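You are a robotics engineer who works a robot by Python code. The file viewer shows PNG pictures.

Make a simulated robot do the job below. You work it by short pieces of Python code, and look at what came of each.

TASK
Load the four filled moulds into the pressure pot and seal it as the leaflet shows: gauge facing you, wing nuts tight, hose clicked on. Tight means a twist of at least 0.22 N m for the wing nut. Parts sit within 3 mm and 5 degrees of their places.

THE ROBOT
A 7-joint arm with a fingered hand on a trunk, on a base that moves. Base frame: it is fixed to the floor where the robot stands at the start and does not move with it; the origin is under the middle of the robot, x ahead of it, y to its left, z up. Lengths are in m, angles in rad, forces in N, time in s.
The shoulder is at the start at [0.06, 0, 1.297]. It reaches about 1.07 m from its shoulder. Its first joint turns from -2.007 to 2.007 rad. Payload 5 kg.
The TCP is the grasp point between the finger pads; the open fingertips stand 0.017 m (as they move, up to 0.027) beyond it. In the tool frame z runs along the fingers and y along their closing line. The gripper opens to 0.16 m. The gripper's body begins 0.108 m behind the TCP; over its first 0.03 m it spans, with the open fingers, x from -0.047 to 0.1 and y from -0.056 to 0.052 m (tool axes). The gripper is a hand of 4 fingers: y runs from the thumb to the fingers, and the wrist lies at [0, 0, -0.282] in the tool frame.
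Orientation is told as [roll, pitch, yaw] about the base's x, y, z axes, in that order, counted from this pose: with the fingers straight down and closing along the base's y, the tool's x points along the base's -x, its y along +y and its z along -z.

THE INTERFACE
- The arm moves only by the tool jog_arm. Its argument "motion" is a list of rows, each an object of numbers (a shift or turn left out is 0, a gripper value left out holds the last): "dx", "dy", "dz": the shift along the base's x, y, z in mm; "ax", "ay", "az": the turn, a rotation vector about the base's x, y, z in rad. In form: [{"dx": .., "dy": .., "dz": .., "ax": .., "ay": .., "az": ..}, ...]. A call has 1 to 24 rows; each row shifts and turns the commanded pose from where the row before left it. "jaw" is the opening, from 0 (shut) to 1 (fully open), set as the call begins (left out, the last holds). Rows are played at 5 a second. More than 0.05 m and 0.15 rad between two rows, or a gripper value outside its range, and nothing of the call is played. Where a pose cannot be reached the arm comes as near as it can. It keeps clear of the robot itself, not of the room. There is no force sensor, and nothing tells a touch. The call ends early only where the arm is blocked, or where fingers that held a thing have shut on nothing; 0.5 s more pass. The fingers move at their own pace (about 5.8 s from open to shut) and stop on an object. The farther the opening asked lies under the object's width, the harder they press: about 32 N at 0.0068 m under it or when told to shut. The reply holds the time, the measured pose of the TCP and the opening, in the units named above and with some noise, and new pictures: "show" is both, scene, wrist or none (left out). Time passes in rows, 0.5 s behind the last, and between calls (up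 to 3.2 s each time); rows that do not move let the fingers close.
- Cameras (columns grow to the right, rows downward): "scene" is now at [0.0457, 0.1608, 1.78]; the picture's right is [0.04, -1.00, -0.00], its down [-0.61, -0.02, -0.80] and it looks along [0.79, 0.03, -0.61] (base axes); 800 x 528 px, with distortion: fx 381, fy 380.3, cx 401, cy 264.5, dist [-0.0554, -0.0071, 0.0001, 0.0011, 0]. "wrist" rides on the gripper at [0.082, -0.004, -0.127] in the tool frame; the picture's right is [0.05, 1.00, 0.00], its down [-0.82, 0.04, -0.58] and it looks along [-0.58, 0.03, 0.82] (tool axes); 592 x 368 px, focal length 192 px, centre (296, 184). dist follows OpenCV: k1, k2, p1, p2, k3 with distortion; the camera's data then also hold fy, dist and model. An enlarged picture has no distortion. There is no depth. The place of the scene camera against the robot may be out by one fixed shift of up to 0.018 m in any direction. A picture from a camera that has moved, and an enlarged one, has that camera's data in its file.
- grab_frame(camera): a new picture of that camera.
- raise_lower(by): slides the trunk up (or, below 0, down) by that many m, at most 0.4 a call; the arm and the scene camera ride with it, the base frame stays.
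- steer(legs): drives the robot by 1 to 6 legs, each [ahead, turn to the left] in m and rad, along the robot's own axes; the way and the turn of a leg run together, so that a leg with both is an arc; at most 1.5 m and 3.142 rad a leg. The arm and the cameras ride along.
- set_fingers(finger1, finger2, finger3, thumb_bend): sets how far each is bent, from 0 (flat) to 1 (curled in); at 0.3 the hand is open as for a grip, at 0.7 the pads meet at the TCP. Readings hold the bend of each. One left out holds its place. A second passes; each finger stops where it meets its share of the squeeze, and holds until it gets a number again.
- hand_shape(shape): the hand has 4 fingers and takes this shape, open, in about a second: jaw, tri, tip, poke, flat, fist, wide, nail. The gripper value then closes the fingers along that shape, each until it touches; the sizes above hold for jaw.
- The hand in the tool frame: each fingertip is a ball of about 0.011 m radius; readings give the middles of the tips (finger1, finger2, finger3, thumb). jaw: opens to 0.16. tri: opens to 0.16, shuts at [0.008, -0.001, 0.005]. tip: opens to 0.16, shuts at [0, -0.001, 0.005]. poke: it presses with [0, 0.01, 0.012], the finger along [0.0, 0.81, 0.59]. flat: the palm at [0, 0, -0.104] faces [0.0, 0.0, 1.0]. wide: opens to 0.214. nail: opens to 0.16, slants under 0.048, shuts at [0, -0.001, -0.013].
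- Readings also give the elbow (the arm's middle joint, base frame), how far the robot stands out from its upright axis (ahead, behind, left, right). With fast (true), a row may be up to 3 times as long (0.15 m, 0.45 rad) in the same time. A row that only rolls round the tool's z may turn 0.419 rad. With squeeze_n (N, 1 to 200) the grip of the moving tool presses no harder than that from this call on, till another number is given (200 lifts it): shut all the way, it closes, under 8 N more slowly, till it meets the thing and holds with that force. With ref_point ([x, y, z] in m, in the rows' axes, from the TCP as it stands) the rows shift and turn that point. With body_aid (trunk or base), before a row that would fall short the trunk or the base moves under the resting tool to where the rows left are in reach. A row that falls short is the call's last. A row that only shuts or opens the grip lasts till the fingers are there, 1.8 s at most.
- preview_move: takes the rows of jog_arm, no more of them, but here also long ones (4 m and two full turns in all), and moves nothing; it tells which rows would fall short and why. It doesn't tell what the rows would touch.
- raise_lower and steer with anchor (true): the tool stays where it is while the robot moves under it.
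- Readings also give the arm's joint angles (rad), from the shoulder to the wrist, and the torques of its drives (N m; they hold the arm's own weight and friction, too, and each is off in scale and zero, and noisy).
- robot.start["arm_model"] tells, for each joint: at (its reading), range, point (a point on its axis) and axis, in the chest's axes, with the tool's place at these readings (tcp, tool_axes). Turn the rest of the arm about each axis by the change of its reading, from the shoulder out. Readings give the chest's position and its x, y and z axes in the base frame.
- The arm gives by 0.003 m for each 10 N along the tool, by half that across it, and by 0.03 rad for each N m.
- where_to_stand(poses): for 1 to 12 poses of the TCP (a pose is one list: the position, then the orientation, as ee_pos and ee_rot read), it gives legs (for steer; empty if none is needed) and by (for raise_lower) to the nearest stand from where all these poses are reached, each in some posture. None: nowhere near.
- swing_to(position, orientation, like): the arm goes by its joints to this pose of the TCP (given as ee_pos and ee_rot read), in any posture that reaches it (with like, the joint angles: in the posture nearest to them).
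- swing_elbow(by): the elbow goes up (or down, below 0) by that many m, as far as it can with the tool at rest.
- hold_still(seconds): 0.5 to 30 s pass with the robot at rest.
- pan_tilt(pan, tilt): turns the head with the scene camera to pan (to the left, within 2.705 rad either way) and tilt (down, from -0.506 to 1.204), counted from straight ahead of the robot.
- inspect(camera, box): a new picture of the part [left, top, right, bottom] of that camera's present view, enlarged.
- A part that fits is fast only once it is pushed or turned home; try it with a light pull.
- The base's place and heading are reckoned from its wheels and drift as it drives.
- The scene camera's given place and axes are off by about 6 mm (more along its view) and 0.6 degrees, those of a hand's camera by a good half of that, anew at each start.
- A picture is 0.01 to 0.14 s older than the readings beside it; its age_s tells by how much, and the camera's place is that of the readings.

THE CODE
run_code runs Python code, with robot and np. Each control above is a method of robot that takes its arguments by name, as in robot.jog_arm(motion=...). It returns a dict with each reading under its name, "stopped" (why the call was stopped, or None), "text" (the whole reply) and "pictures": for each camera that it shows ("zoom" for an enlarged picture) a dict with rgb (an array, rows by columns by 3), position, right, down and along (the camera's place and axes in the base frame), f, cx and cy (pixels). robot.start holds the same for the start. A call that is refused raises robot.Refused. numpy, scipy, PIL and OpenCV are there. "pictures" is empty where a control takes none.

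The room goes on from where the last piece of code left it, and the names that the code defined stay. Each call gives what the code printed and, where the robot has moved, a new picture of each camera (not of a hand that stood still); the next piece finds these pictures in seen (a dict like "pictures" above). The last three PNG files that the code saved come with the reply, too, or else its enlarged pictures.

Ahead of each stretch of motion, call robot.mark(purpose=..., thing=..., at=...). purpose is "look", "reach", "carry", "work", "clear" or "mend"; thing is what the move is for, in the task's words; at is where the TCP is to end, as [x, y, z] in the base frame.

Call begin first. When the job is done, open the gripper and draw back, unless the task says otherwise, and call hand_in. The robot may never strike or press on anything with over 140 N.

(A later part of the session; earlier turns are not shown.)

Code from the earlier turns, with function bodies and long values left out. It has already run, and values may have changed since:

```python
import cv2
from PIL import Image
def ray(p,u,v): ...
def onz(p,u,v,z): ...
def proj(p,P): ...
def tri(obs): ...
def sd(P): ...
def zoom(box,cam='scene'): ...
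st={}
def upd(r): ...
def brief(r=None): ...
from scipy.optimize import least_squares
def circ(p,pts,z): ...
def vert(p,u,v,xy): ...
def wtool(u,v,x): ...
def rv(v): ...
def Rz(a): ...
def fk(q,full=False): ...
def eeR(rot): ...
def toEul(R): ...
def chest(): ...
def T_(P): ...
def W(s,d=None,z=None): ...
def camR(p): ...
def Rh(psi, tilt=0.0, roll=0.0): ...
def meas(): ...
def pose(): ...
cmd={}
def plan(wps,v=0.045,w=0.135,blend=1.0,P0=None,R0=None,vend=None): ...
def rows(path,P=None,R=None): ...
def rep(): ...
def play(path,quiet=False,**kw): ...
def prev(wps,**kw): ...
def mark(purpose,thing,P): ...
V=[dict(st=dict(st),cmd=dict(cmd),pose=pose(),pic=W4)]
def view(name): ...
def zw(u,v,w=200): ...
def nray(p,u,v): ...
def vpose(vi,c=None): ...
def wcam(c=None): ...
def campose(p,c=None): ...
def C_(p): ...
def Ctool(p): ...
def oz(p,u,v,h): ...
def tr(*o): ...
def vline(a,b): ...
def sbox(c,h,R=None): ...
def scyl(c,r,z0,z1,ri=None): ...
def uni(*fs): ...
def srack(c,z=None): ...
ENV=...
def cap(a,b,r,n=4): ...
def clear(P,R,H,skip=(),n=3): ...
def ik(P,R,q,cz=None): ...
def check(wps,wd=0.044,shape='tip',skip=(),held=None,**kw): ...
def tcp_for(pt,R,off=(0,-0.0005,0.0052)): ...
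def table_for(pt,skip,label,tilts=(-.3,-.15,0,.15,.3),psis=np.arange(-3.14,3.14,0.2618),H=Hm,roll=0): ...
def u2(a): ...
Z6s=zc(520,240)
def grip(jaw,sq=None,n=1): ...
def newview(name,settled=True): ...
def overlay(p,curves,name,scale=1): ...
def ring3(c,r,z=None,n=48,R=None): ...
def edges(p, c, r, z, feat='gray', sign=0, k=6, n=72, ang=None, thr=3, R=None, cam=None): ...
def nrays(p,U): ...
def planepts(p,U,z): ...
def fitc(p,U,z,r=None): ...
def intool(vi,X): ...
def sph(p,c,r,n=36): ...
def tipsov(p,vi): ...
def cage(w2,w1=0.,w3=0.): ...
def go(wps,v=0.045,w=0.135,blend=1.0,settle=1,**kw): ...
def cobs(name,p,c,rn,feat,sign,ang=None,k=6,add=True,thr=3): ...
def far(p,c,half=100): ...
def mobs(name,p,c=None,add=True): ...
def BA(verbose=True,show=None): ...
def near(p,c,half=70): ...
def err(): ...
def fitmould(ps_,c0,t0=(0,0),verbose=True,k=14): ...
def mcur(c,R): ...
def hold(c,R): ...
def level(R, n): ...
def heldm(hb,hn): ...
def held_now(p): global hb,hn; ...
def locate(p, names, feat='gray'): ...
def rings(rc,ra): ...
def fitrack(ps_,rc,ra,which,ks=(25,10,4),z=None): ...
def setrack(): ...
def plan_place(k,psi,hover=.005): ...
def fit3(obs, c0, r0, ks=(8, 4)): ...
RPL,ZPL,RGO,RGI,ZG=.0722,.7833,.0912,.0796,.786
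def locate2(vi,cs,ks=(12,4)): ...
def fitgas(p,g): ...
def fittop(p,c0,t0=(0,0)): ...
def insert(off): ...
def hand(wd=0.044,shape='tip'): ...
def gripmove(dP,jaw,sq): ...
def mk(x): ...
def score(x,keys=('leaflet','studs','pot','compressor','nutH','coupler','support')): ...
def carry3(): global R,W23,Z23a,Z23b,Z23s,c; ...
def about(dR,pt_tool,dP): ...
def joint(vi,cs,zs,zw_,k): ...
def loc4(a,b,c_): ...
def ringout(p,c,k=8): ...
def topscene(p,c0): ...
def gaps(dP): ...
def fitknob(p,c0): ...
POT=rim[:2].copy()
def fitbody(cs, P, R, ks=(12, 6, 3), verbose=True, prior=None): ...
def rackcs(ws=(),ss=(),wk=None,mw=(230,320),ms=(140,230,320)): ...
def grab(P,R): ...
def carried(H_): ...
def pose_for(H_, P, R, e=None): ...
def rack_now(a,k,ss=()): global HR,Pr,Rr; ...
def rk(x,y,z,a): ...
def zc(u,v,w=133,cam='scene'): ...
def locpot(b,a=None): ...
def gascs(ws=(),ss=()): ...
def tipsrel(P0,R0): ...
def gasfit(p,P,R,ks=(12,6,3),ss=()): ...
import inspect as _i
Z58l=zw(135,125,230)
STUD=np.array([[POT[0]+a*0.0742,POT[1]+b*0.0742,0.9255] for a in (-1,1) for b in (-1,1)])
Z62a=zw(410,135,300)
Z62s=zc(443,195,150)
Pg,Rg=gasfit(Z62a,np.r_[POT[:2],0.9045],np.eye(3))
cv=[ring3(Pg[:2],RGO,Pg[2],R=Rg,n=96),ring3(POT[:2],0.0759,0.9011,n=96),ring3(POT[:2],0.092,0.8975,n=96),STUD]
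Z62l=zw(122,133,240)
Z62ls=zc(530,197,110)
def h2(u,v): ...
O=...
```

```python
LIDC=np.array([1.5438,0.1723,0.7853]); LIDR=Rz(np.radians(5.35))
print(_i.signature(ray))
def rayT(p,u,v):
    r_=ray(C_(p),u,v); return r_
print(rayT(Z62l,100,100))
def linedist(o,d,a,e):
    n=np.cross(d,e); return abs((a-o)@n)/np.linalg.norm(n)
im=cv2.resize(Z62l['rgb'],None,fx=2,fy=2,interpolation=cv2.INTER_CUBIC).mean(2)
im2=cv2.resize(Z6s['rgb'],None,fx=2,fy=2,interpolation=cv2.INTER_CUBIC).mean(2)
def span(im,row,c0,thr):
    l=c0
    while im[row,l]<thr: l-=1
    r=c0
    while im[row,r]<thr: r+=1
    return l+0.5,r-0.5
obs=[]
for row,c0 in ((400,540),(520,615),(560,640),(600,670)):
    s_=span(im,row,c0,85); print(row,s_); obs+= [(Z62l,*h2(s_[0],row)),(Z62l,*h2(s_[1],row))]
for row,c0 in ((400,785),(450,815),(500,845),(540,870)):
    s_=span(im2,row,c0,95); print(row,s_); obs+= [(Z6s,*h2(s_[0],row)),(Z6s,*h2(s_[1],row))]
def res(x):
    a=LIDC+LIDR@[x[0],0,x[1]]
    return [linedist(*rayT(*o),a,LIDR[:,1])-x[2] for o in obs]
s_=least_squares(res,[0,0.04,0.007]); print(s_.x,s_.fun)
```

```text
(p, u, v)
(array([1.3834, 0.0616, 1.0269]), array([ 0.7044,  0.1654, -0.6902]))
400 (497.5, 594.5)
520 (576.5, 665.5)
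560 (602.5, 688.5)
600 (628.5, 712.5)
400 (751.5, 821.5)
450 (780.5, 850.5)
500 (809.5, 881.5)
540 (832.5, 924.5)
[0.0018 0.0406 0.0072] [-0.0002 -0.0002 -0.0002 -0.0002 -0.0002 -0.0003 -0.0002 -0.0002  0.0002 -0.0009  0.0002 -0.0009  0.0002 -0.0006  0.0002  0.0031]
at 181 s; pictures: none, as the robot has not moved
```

```python
obs=obs[:-1]; s_=least_squares(res,[0,0.04,0.007]); print(s_.x,s_.fun); BARX,BARH,BARR=s_.x
def gaugepts(x,n=60):
    gx,gz,al,rg,t=x; ax=np.array([np.cos(al),0,np.sin(al)]); e1=np.array([0,1,0.]); e2=np.cross(ax,e1)
    a=np.linspace(0,2*np.pi,n,endpoint=False); c=np.outer(np.cos(a),e1)*rg+np.outer(np.sin(a),e2)*rg+[gx,0,gz]
    return np.vstack([c+t*ax,c-t*ax])
gob=[(Z6s,[(933,346),(962,330),(993,315),(1040,380),(1075,452),(1045,470),(1016,487),(955,385)]),
     (Z62l,[(388,412),(340,421),(290,432),(283,455),(300,510),(350,570),(400,598),(450,587),(494,575),(485,520),(420,430)])]
def rg_(x):
    out=[]
    for p,pts in gob:
        U=proj(C_(p),gaugepts(x,200)@LIDR.T+LIDC); hull=cv2.convexHull((U*100).astype(np.float32))
        out+=[cv2.pointPolygonTest(hull,tuple(np.array(h2(*q))*100),True)/100 for q in pts]
    return out
s2=least_squares(rg_,[0.058,0.03,0.6,0.02,0.009],diff_step=1e-2); print(s2.x,np.round(s2.fun,1)); GAU=s2.x
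def lidcurves(P,R):
    cs=[ring3((0,0),0.091,0,n=96)]+[ring3((a*0.0742,b*0.0742),0.005,0,n=16) for a in(-1,1) for b in (-1,1)]+[ring3((a*0.0742,b*0.0742),0.015,0,n=32) for a in(-1,1) for b in (-1,1)]
    c1=np.vstack(cs); c2=gaugepts(GAU); c3=np.array([[BARX,y,BARH] for y in np.linspace(-0.047,0.047,20)]+[[0,y,z] for y in(-0.047,0.047) for z in np.linspace(0,0.04,8)]+[[-0.0535,0,z] for z in (0,0.0145)])
    return [c@R.T+P for c in (c1,c2,c3)]
overlay(Z62l,lidcurves(LIDC,LIDR),'o.png',2); overlay(Z6s,lidcurves(LIDC,LIDR),'o2.png',2)
```

```text
[0.0001 0.0426 0.0069] [ 0.0001  0.0001 -0.      0.0001  0.     -0.      0.      0.      0.     -0.0001 -0.     -0.0002 -0.      0.0002 -0.    ]
[0.0565 0.0301 0.5616 0.0197 0.0082] [ 0.6  0.9  0.6 -2.3  0.5 -0.  -0.4  1.8  0.3 -0.1  0.3  1.6 -1.   0.4  0.1 -1.2 -1.6 -1.   0.2]
at 181 s; pictures: o.png, o2.png
```

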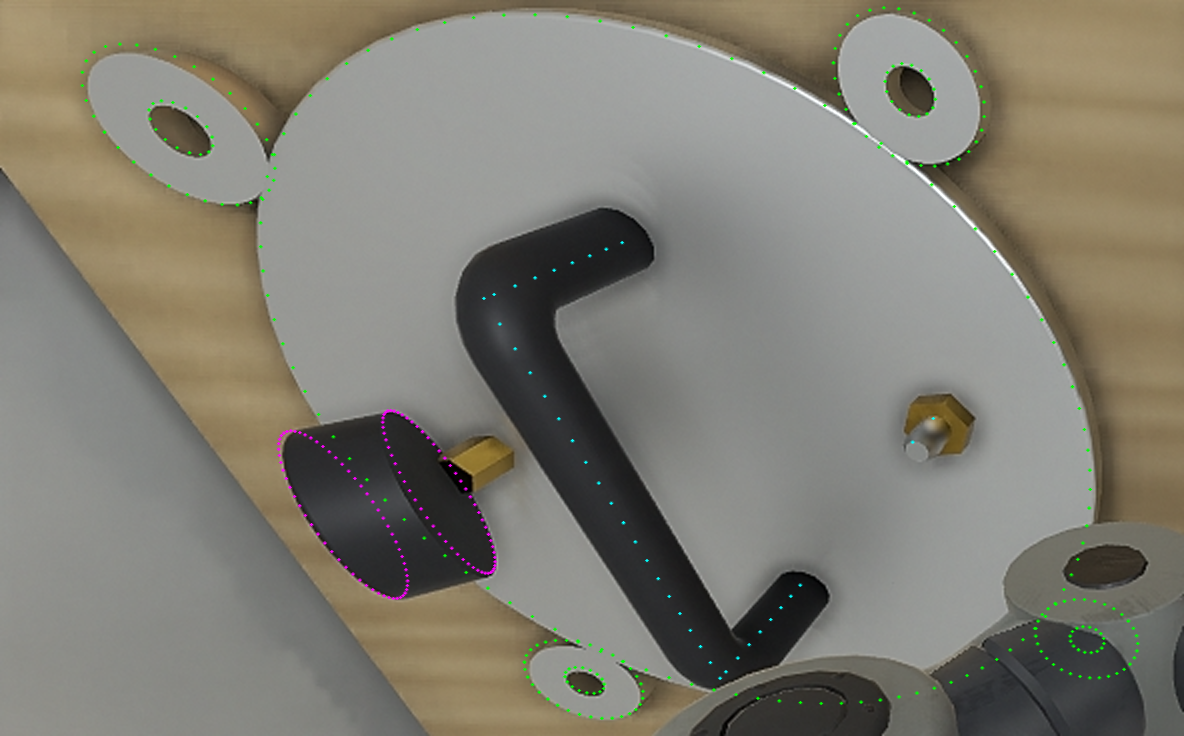

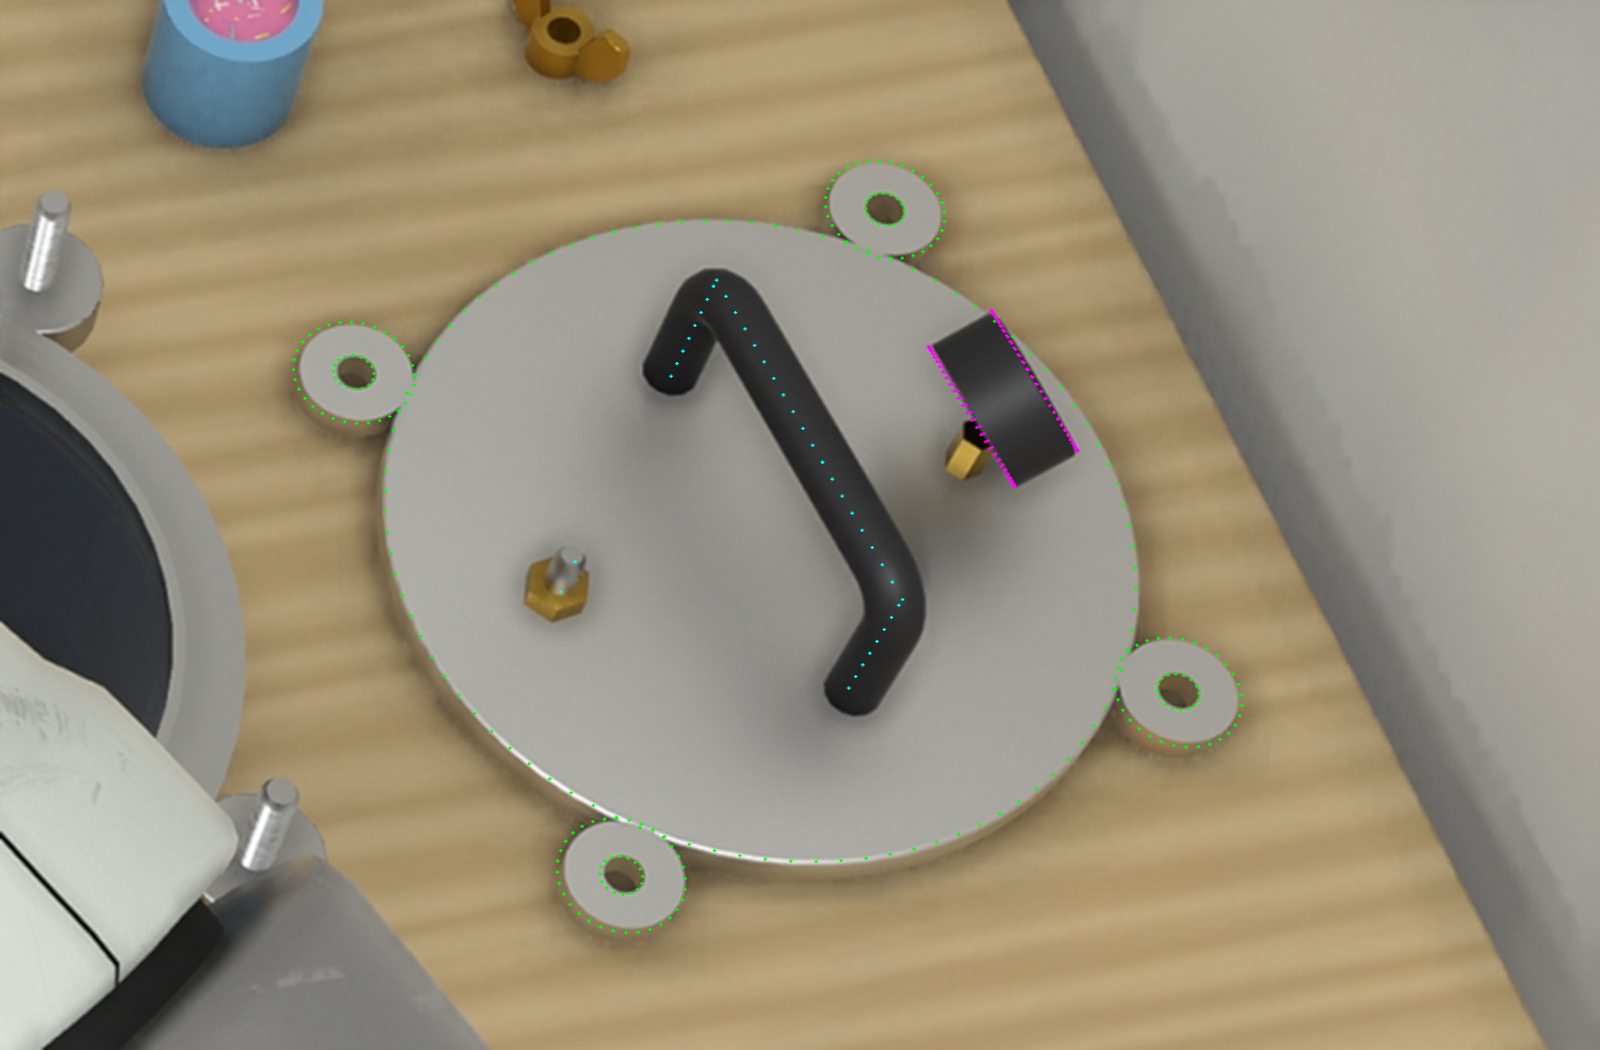

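```python
np.set_printoptions(linewidth=200)
for wd in (0.012,0.03):
    H=hand(wd,'jaw')
    for k in H:
        if k in('f2','th'): print(wd,k,np.array(H[k]).round(4).tolist())
H=hand(0.03,'jaw')
for k in H:
    if k not in('f1','f2','f3','th'): print(k,np.array(H[k]).round(3).tolist())
print(ENV['lid'](np.array([[1.54,0.17,0.9]])))
```

```text
0.012 f2 [[0.0, 0.04, -0.108, 0.012], [0.0, 0.043, -0.0935, 0.012], [0.0, 0.046, -0.079, 0.012], [0.0, 0.049, -0.0645, 0.012], [0.0, 0.052, -0.05, 0.012], [0.0, 0.052, -0.05, 0.013], [0.0, 0.0464, -0.037, 0.013], [0.0, 0.0408, -0.024, 0.013], [0.0, 0.0352, -0.011, 0.013], [0.0, 0.0352, -0.011, 0.011], [0.0, 0.0261, -0.0025, 0.011], [0.0, 0.017, 0.006, 0.011]]
0.012 th [[0.0, -0.04, -0.108, 0.0142], [0.0, -0.043, -0.0935, 0.0142], [0.0, -0.046, -0.079, 0.0142], [0.0, -0.049, -0.0645, 0.0142], [0.0, -0.052, -0.05, 0.0142], [0.0, -0.052, -0.05, 0.0152], [0.0, -0.0464, -0.037, 0.0152], [0.0, -0.0408, -0.024, 0.0152], [0.0, -0.0352, -0.011, 0.0152], [0.0, -0.0352, -0.011, 0.0132], [0.0, -0.0272, -0.0036, 0.0132], [0.0, -0.0192, 0.0038, 0.0132]]
0.03 f2 [[0.0, 0.04, -0.108, 0.012], [0.0, 0.0441, -0.0935, 0.012], [0.0, 0.0482, -0.079, 0.012], [0.0, 0.0524, -0.0645, 0.012], [0.0, 0.0565, -0.05, 0.012], [0.0, 0.0565, -0.05, 0.013], [0.0, 0.052, -0.037, 0.013], [0.0, 0.0475, -0.024, 0.013], [0.0, 0.043, -0.011, 0.013], [0.0, 0.043, -0.011, 0.011], [0.0, 0.0345, -0.0025, 0.011], [0.0, 0.026, 0.006, 0.011]]
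0.03 th [[0.0, -0.04, -0.108, 0.0142], [0.0, -0.0441, -0.0935, 0.0142], [0.0, -0.0482, -0.079, 0.0142], [0.0, -0.0524, -0.0645, 0.0142], [0.0, -0.0565, -0.05, 0.0142], [0.0, -0.0565, -0.05, 0.0152], [0.0, -0.052, -0.037, 0.0152], [0.0, -0.0475, -0.024, 0.0152], [0.0, -0.043, -0.011, 0.0152], [0.0, -0.043, -0.011, 0.0132], [0.0, -0.0356, -0.0036, 0.0132], [0.0, -0.0282, 0.0038, 0.0132]]
palm [[-0.03, -0.037, -0.124, 0.02], [-0.03, -0.037, -0.147, 0.02], [-0.03, 0.0, -0.124, 0.02], [-0.03, 0.0, -0.147, 0.02], [-0.03, 0.035, -0.124, 0.02], [-0.03, 0.035, -0.147, 0.02], [0.0, -0.037, -0.124, 0.02], [0.0, -0.037, -0.147, 0.02], [0.0, 0.0, -0.124, 0.02], [0.0, 0.0, -0.147, 0.02], [0.0, 0.035, -0.124, 0.02], [0.0, 0.035, -0.147, 0.02], [0.03, -0.037, -0.124, 0.02], [0.03, -0.037, -0.147, 0.02], [0.03, 0.0, -0.124, 0.02], [0.03, 0.0, -0.147, 0.02], [0.03, 0.035, -0.124, 0.02], [0.03, 0.035, -0.147, 0.02]]
cam [[0.055, -0.004, -0.133, 0.017], [0.07, -0.004, -0.133, 0.017], [0.085, -0.004, -0.133, 0.017]]
wrist [[0.0, 0.0, -0.17, 0.038], [0.0, 0.0, -0.195, 0.038], [0.0, 0.0, -0.22, 0.038], [0.0, 0.0, -0.26, 0.06], [0.0, 0.0, -0.285, 0.06]]
box [[-0.052, 0.0, -0.17, 0.017], [-0.052, 0.0, -0.19, 0.017]]
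[0.071]
at 181 s; pictures: none, as the robot has not moved
```

```python
def sseg(a,b,r):
    a=np.array(a,float); b=np.array(b,float)
    def f(X):
        t=np.clip((X-a)@(b-a)/((b-a)@(b-a)),0,1); return np.linalg.norm(X-a-np.outer(t,b-a),axis=1)-r
    return f
def scyl3(c,ax,r,t):
    c=np.array(c,float); ax=np.array(ax,float)
    def f(X):
        h=(X-c)@ax; q=np.c_[np.linalg.norm(X-c-np.outer(h,ax),axis=1)-r,np.abs(h)-t]
        return np.linalg.norm(np.maximum(q,0),axis=1)+np.minimum(q.max(1),0)
    return f
def setlid(P,R):
    L=lambda *x: P+R@np.array(x,float)
    ENV['lid']=uni(scyl3(L(0,0,-0.003),R[:,2],0.091,0.003),*[scyl3(L(a*0.0742,b*0.0742,-0.003),R[:,2],0.014,0.003) for a in(-1,1) for b in(-1,1)])
    ENV['handle']=uni(sseg(L(0,-0.043,BARH),L(0,0.043,BARH),0.007),sseg(L(0,-0.048,0),L(0,-0.048,BARH-0.004),0.007),sseg(L(0,0.048,0),L(0,0.048,BARH-0.004),0.007))
    ENV['gauge']=scyl3(L(GAU[0],0,GAU[1]),R@[np.cos(GAU[2]),0,np.sin(GAU[2])],0.02,0.0085)
    ENV['nipple']=uni(sseg(L(-0.0545,0,0),L(-0.0545,0,0.012),0.004),scyl3(L(-0.0545,0,0.002),R[:,2],0.009,0.003))
setlid(LIDC,LIDR); ENV['gasket']=scyl(POT[:2],RGO,0.8975,0.9047,RGI)
PSL=np.radians(95.35); BAR=LIDC+[0,0,BARH]
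for ro in (0,10,15,20,25,30):
    R_=Rh(PSL,0,np.radians(ro)); P_=tcp_for(BAR,R_,(0,-0.0005,0.0015))
    print(ro,[clear(P_,R_,hand(w,'jaw'),skip=('handle',),n=2) for w in (0.012,0.028,0.036)])
```

```text
0 [[(-2, 'gauge', 'th'), (0, 'handle', 'f3')], [(-6, 'gauge', 'th'), (8, 'handle', 'f3')], [(-8, 'gauge', 'th'), (12, 'handle', 'f3')]]
10 [[(0, 'handle', 'f3'), (3, 'gauge', 'th')], [(-1, 'gauge', 'th'), (8, 'handle', 'f3')], [(-5, 'gauge', 'th'), (12, 'handle', 'f3')]]
15 [[(0, 'handle', 'f1'), (5, 'gauge', 'th')], [(0, 'gauge', 'th'), (8, 'handle', 'f3')], [(-3, 'gauge', 'th'), (12, 'handle', 'f3')]]
20 [[(0, 'handle', 'f3'), (8, 'gauge', 'th')], [(1, 'gauge', 'th'), (8, 'handle', 'f1')], [(-1, 'gauge', 'th'), (10, 'nipple', 'f2')]]
25 [[(0, 'handle', 'f1'), (8, 'gauge', 'th')], [(3, 'gauge', 'th'), (8, 'handle', 'f1')], [(2, 'gauge', 'th'), (7, 'nipple', 'f2')]]
30 [[(0, 'handle', 'f1'), (9, 'gauge', 'th')], [(5, 'gauge', 'th'), (6, 'nipple', 'f2')], [(3, 'nipple', 'f2'), (4, 'gauge', 'th')]]
at 181 s; pictures: none, as the robot has not moved
```

```python
RL=Rh(PSL,0,np.radians(27)); GL=tcp_for(BAR,RL,(0,-0.0005,0.0015)); print(GL)
go([(cmd['P']+[0.001,0,0.03],None,0.02),((1.41,0.148,0.985),Rh(PSL,0,0.0),0.04)],settle=0)
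upd(robot.hand_shape(shape='jaw'))
mark('reach','lid',GL)
wp=[((1.47,0.164,0.975),Rh(PSL,0,np.radians(8)),0.022),(GL-0.085*RL[:,2],Rh(PSL,0,np.radians(20)),0.016)]
check(wp,wd=0.16,shape='jaw')
```

```text
[1.5427 0.1722 0.829 ]
t 182.3 stop None | cmd [1.41  0.148 0.985] fk-cmd [-1.1 -1.7 -1.3] ee-cmd [-2.3 -1.  -2.2] rot err [-0.003 -0.002 -0.001] w 0.0243
   q [0.709, 0.147, 0.314, 2.061, -0.358, 1.105, -2.37] tau [-2.21, -13.1, -1.5, -11.37, -0.18, 0.11, 0.12] chest z 1.0877 elbow [ 1.272 -0.165  1.465]
10 rows; clearance [(17, 'gasket', 'f2', 5), (20, 'pot', 'f2', 6), (26, 'studs', 'f3', 5), (74, 'rackin', 'f2', 8), (78, 'lid', 'f2', 9), (78, 'table', 'f2', 9)]
   q end [ 0.66  0.33  0.29  2.11 -0.88  0.75 -1.75  0.  ] min [ 0.66  0.15  0.29  2.02 -0.88  0.75 -2.37  0.  ] max [ 0.72  0.33  0.31  2.11 -0.37  1.1  -1.75  0.  ]
10 rows: every row is in reach
at 183 s; pictures: scene, wrist
```

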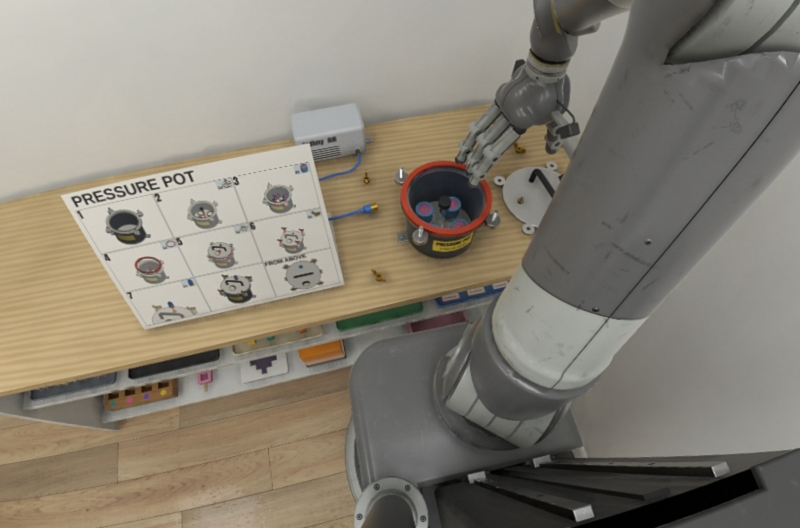

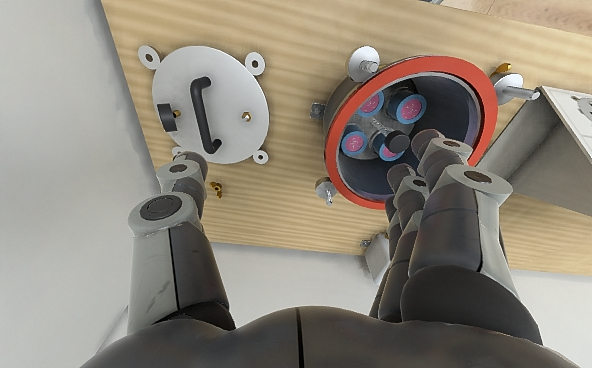

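```python
W63=newview('63'); Z63a=zw(425,125,270); Z63s=zc(443,200,140); Z63n=zw(216,189,60)
Pg,Rg=gasfit(Z63s,np.r_[POT[:2],0.9045],np.eye(3))
Pg2,Rg2=gasfit(Z63a,np.r_[POT[:2],0.9045],np.eye(3))
cv=[ring3(POT[:2],RGO,0.9047,n=96),ring3(POT[:2],0.0759,0.9011,n=96),ring3(POT[:2],0.092,0.8975,n=96),STUD]
overlay(Z63a,cv,'o.png',2); overlay(Z63s,cv,'o2.png',2)
```

```text
cam-derived minus cmd [-3.6 -0.9 -2.3] [-0.005  -0.001   0.0015] readings minus cmd [-1.9 -1.2 -2.1] [-0.0038 -0.0033 -0.0008]
pose [1.2842 0.1424 0.9045] rot [0.003 0.    0.   ] normal [ 0.    -0.003] ['28/38', '55/60']
pose [1.2821 0.143  0.905 ] rot [ 0.     0.003 -0.   ] normal [ 0.003 -0.   ] ['23/44', '35/60']
at 183 s; pictures: o.png, o2.png
```

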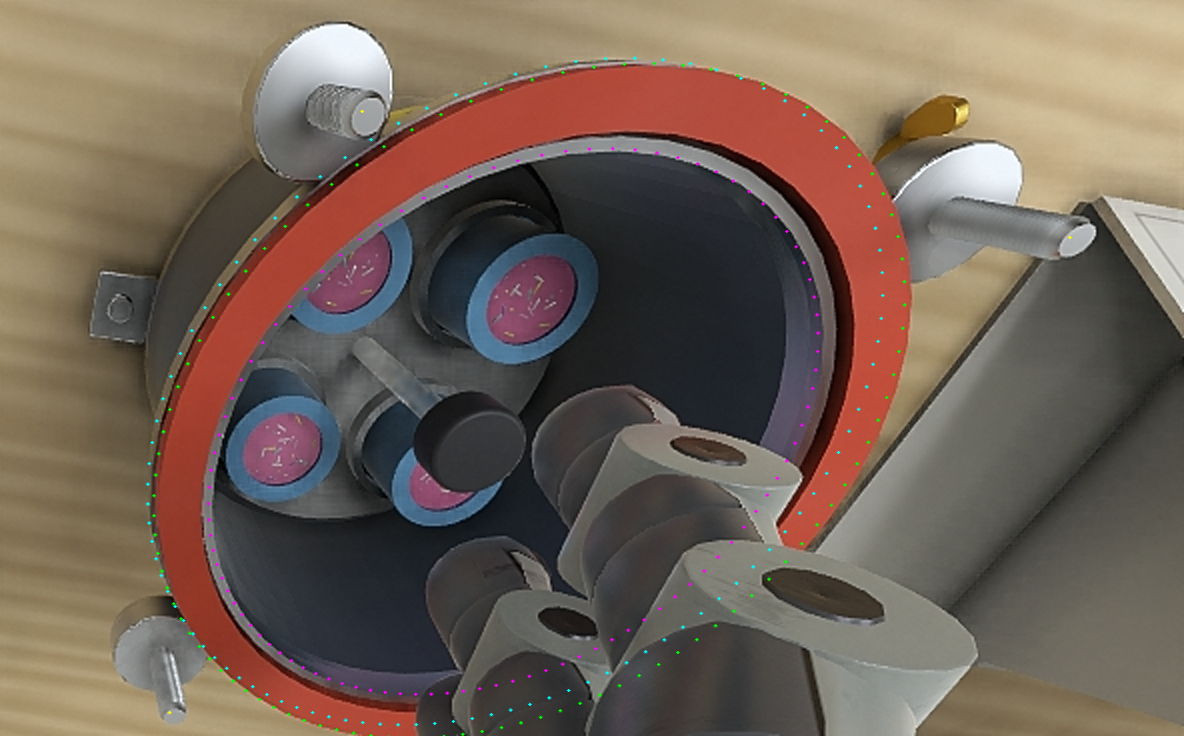

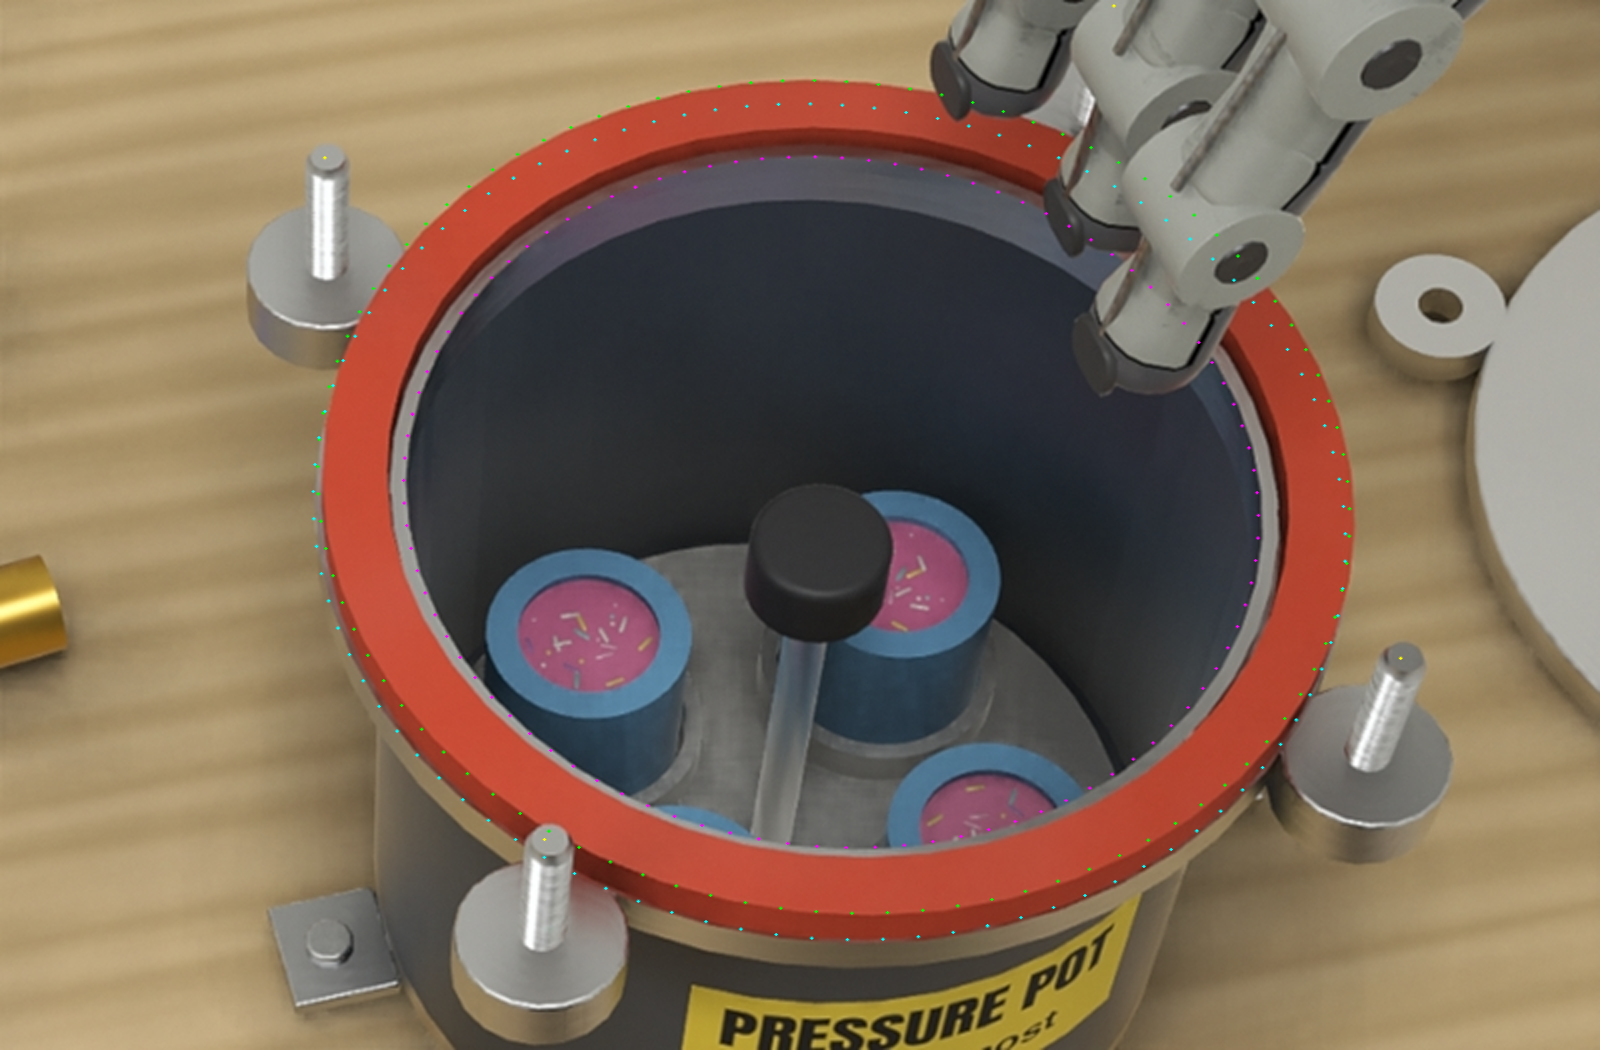

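```python
wp=[((1.47,0.164,0.975),Rh(PSL,0,np.radians(8)),0.02),(GL-0.075*RL[:,2]+0.002*RL[:,1],RL,0.012)]
check(wp,wd=0.13,shape='jaw')
go(wp,jaw=0.175,squeeze_n=30)
W64=newview('64'); print(st['fingertips'])
Z64l=zw(296,130,330)
overlay(Z64l,lidcurves(LIDC,LIDR),'o.png',2)
```

```text
13 rows; clearance [(27, 'gasket', 'f2', 7), (29, 'pot', 'f2', 8), (34, 'studs', 'f3', 7), (60, 'lid', 'f2', 12), (60, 'nipple', 'f2', 12), (65, 'table', 'f2', 12)]
   q end [ 0.59  0.35  0.28  2.17 -1.16  0.74 -1.44  0.  ] min [ 0.59  0.15  0.28  2.02 -1.16  0.74 -2.37  0.  ] max [ 0.72  0.35  0.31  2.17 -0.37  1.1  -1.44  0.  ]
13 rows: every row is in reach
t 186.2 stop None | cmd [1.507  0.1689 0.8949] fk-cmd [-1.1  0.8 -0.1] ee-cmd [-0.3 -0.3 -0.2] rot err [-0.003  0.001  0.006] w 0.0284
   q [0.422, 0.342, 0.086, 2.166, -1.054, 0.682, -1.499] tau [-1.67, -16.91, -2.39, -9.96, -0.77, 0.2, 0.02] chest z 1.0877 elbow [ 1.285 -0.088  1.44 ]
cam-derived minus cmd [-2.9 -1.  -1.6] [-0.0032  0.0023  0.0057] readings minus cmd [-0.7  0.2 -0.1] [-0.0031  0.0013  0.0057]
[[0.0292, 0.0244, 0.0059], [0.0003, 0.0239, 0.0067], [-0.0306, 0.0232, 0.0053], [-0.0003, -0.0261, 0.0039]]
at 186 s; pictures: scene, wrist, o.png
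```

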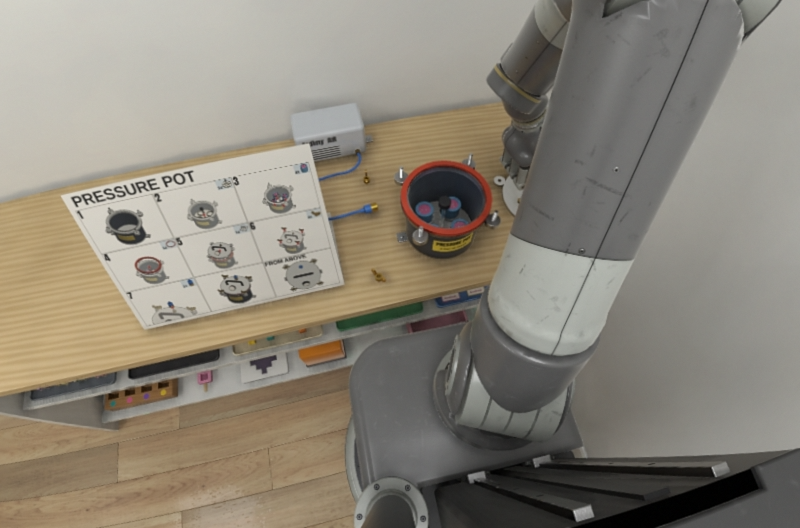

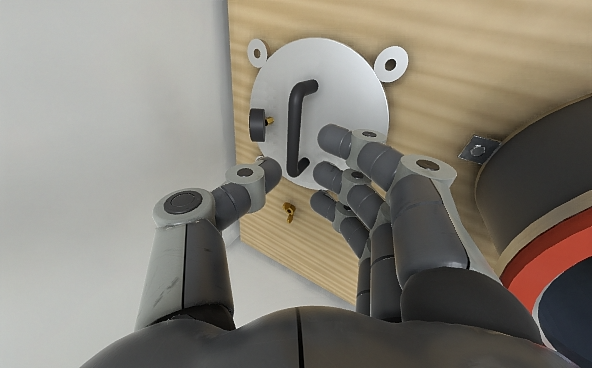

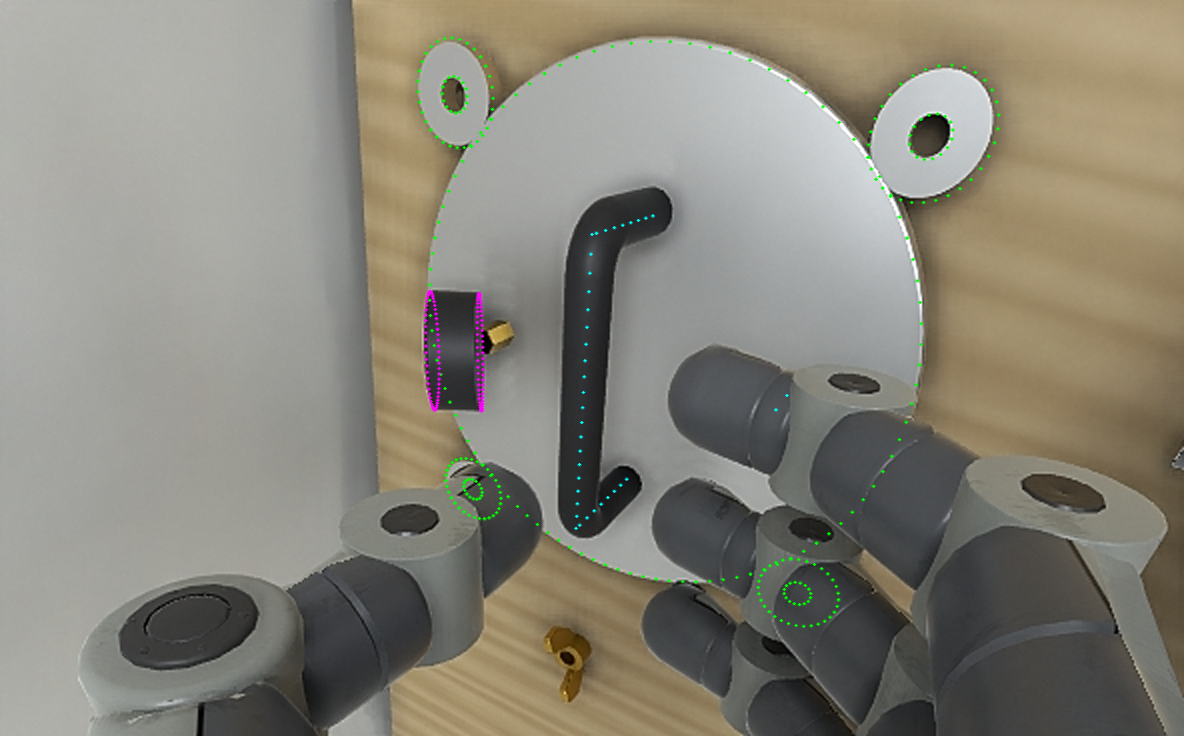

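```python
Z64s=zc(447,198,133); Z64n=zw(289,212,60)
Image.fromarray(Z64s['rgb']).resize((1600,1050),Image.BICUBIC).save('s.png')
print(err(), intool(len(V)-1,BAR))
wp=[(GL+0.002*RL[:,1]-0.015*RL[:,2]+[0.001,0,0.0005],None,0.025),(GL+0.0005*RL[:,1]+[0.001,0,0.0005],None,0.012)]
check(wp,wd=0.028,shape='jaw')
go(wp)
W65=newview('65'); Z65l=zw(296,130,400)
print(intool(len(V)-1,BAR))
overlay(Z65l,lidcurves(LIDC,LIDR),'o.png',2)
```

```text
[-0.0014 -0.0002 -0.0006] [-0.     -0.0042  0.0766]
6 rows; clearance [(4, 'gauge', 'th', 5), (7, 'handle', 'th', 4), (8, 'nipple', 'f2', 5), (16, 'lid', 'f2', 5), (22, 'table', 'f2', 5), (51, 'gasket', 'f2', 0)]
   q end [ 0.48  0.51  0.07  2.12 -1.24  0.56 -1.29  0.  ] min [ 0.43  0.35  0.07  2.12 -1.24  0.56 -1.48  0.  ] max [ 0.48  0.51  0.08  2.17 -1.07  0.67 -1.29  0.  ]
6 rows: every row is in reach
t 187.7 stop None | cmd [1.5432 0.1722 0.8292] fk-cmd [-0.1  0.3 -1.6] ee-cmd [-0.8  1.  -1.1] rot err [-0.004  0.001  0.005] w 0.0284
   q [0.414, 0.518, -0.005, 2.121, -1.18, 0.531, -1.321] tau [-2.69, -19.37, -3.2, -8.64, -0.57, 0.19, 0.13] chest z 1.0877 elbow [ 1.315 -0.037  1.404]
cam-derived minus cmd [-2.1  1.  -3.3] [-0.006   0.0016  0.0063] readings minus cmd [-0.5  0.7 -1.4] [-0.0037  0.0012  0.0046]
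[ 0.0008 -0.0016  0.0001]
at 188 s; pictures: scene, wrist, s.png, o.png
```

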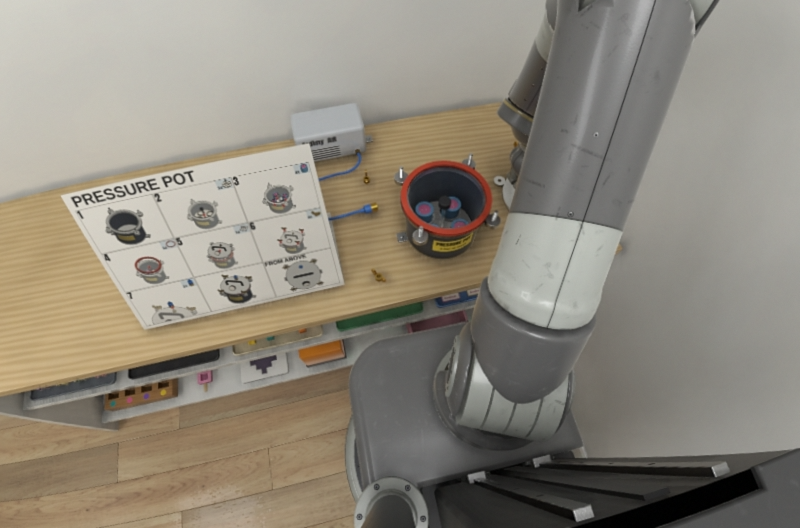

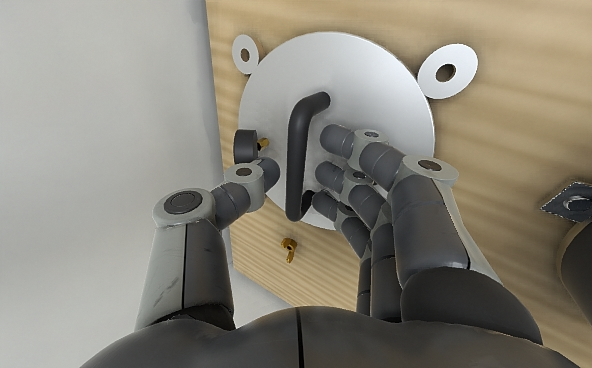

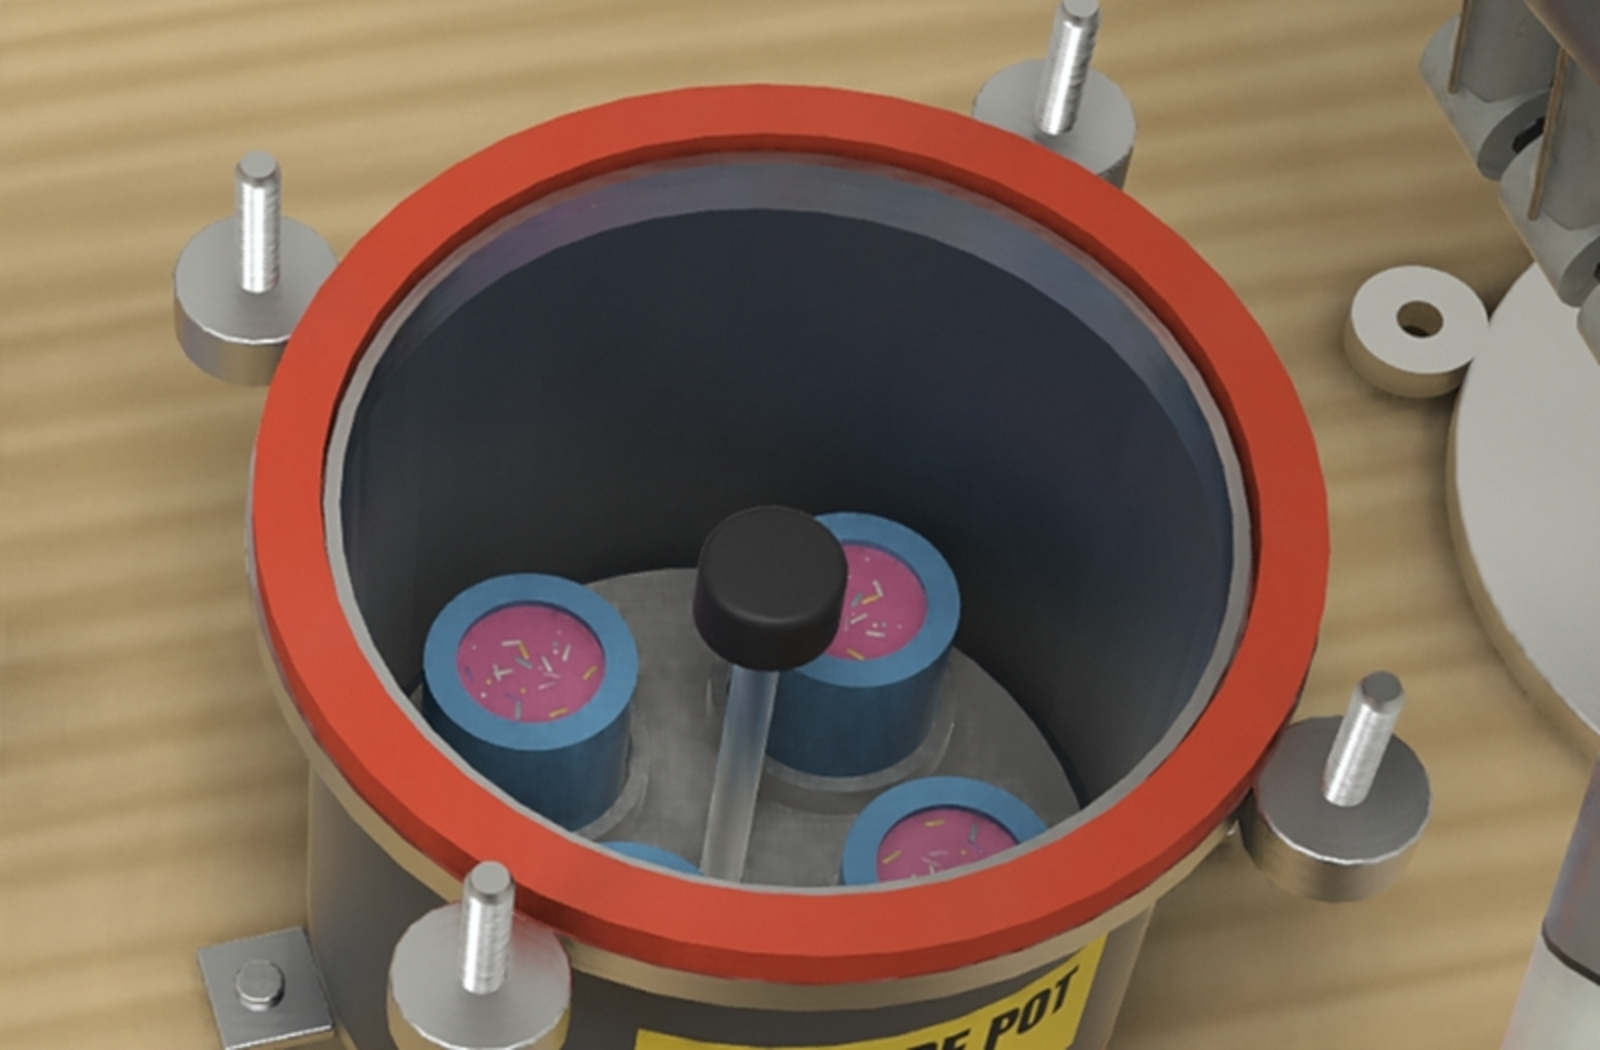

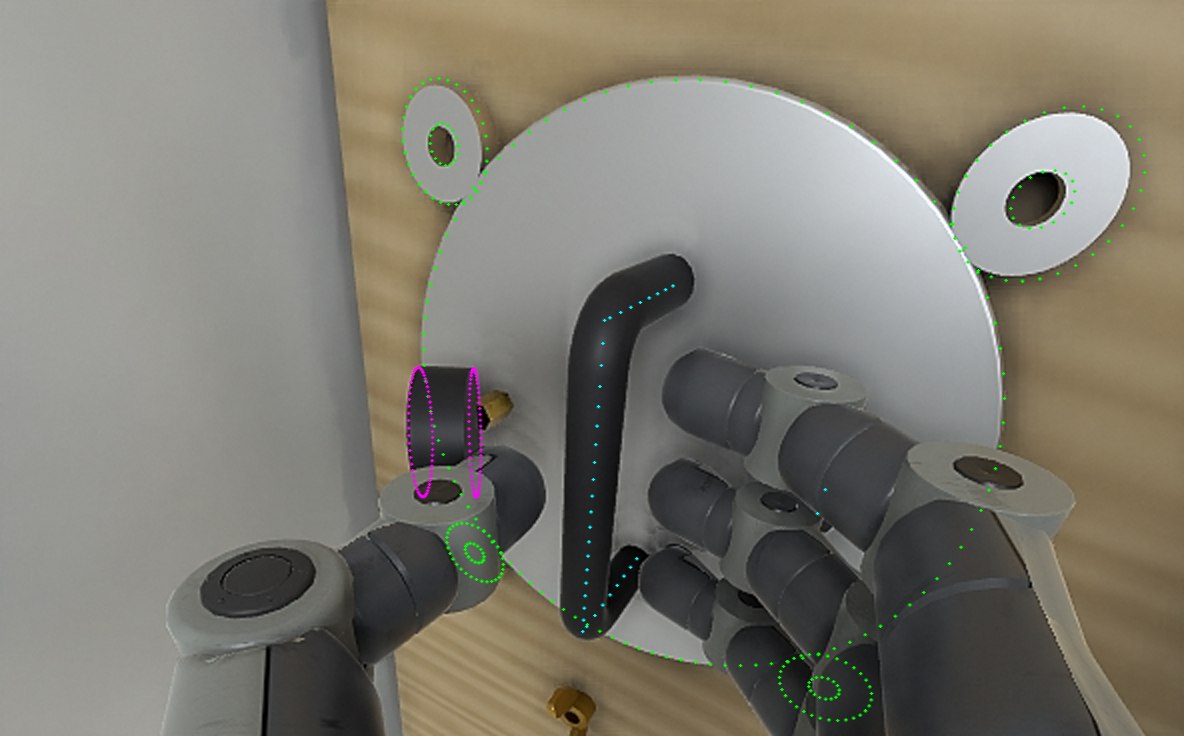

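```python
tau0=np.array(st['joint torques'])
grip(0,30)
W66=newview('66'); Z66l=zw(296,130,400)
print(st['fingertips'],st['bend'],st['gripper_width'])
overlay(Z66l,lidcurves(LIDC,LIDR),'o.png',2)
```

```text
t 189.6 w 0.0046 None tips [[0.0299, 0.0045, 0.0032], [0.0, 0.0091, 0.0064], [-0.0297, 0.0037, 0.0031], [0.0001, -0.0066, -0.0012]] [0.73, 0.71, 0.73, 0.69]
cam-derived minus cmd [-2.   0.8 -4.1] [-0.0077  0.0003  0.0052] readings minus cmd [-0.4 -0.4 -4.3] [-0.0051  0.0006  0.0056]
[[0.0299, 0.0045, 0.0032], [0.0, 0.0091, 0.0064], [-0.0297, 0.0037, 0.0031], [0.0001, -0.0066, -0.0012]] [0.73, 0.71, 0.73, 0.69] 0.0046
at 190 s; pictures: scene, wrist, o.png
```

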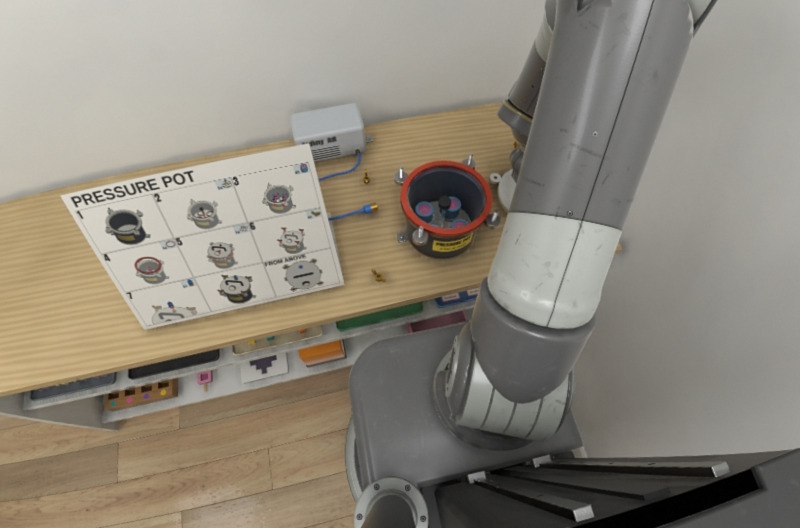

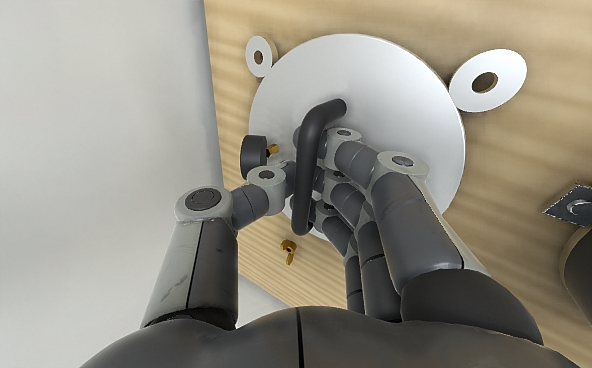

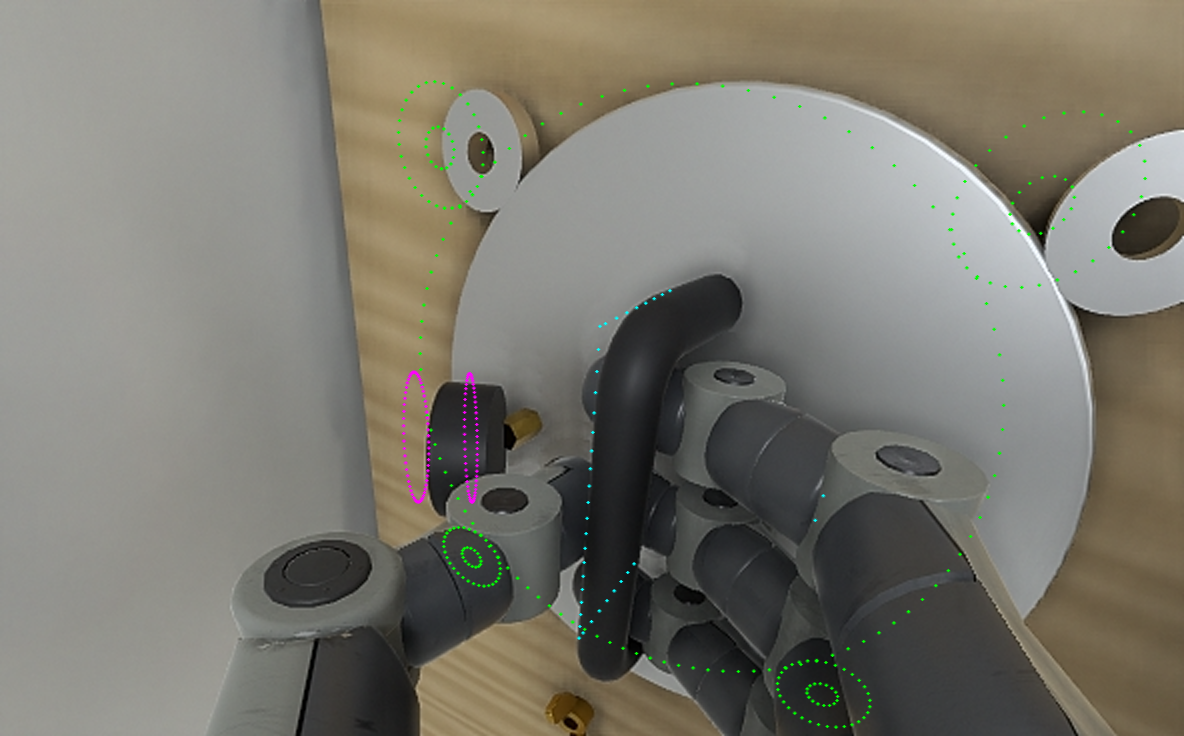

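```python
cs=gascs(ws=(Z63a,)) if True else None
for c in cs: print([x if not isinstance(x,dict) else 'pic' for x in c])
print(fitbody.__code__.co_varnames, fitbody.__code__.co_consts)
```

```text
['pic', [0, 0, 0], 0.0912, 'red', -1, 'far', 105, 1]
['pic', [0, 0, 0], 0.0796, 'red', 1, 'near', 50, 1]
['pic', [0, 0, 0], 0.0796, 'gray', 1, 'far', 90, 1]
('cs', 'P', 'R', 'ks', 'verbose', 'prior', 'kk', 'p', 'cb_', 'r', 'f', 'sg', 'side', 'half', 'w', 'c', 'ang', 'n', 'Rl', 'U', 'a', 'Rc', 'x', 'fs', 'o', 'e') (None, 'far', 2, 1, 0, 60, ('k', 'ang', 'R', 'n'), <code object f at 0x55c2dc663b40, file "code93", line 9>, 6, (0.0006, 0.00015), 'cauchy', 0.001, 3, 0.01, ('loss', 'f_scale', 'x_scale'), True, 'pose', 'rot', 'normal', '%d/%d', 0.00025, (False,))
at 190 s; pictures: none, as the robot has not moved
```

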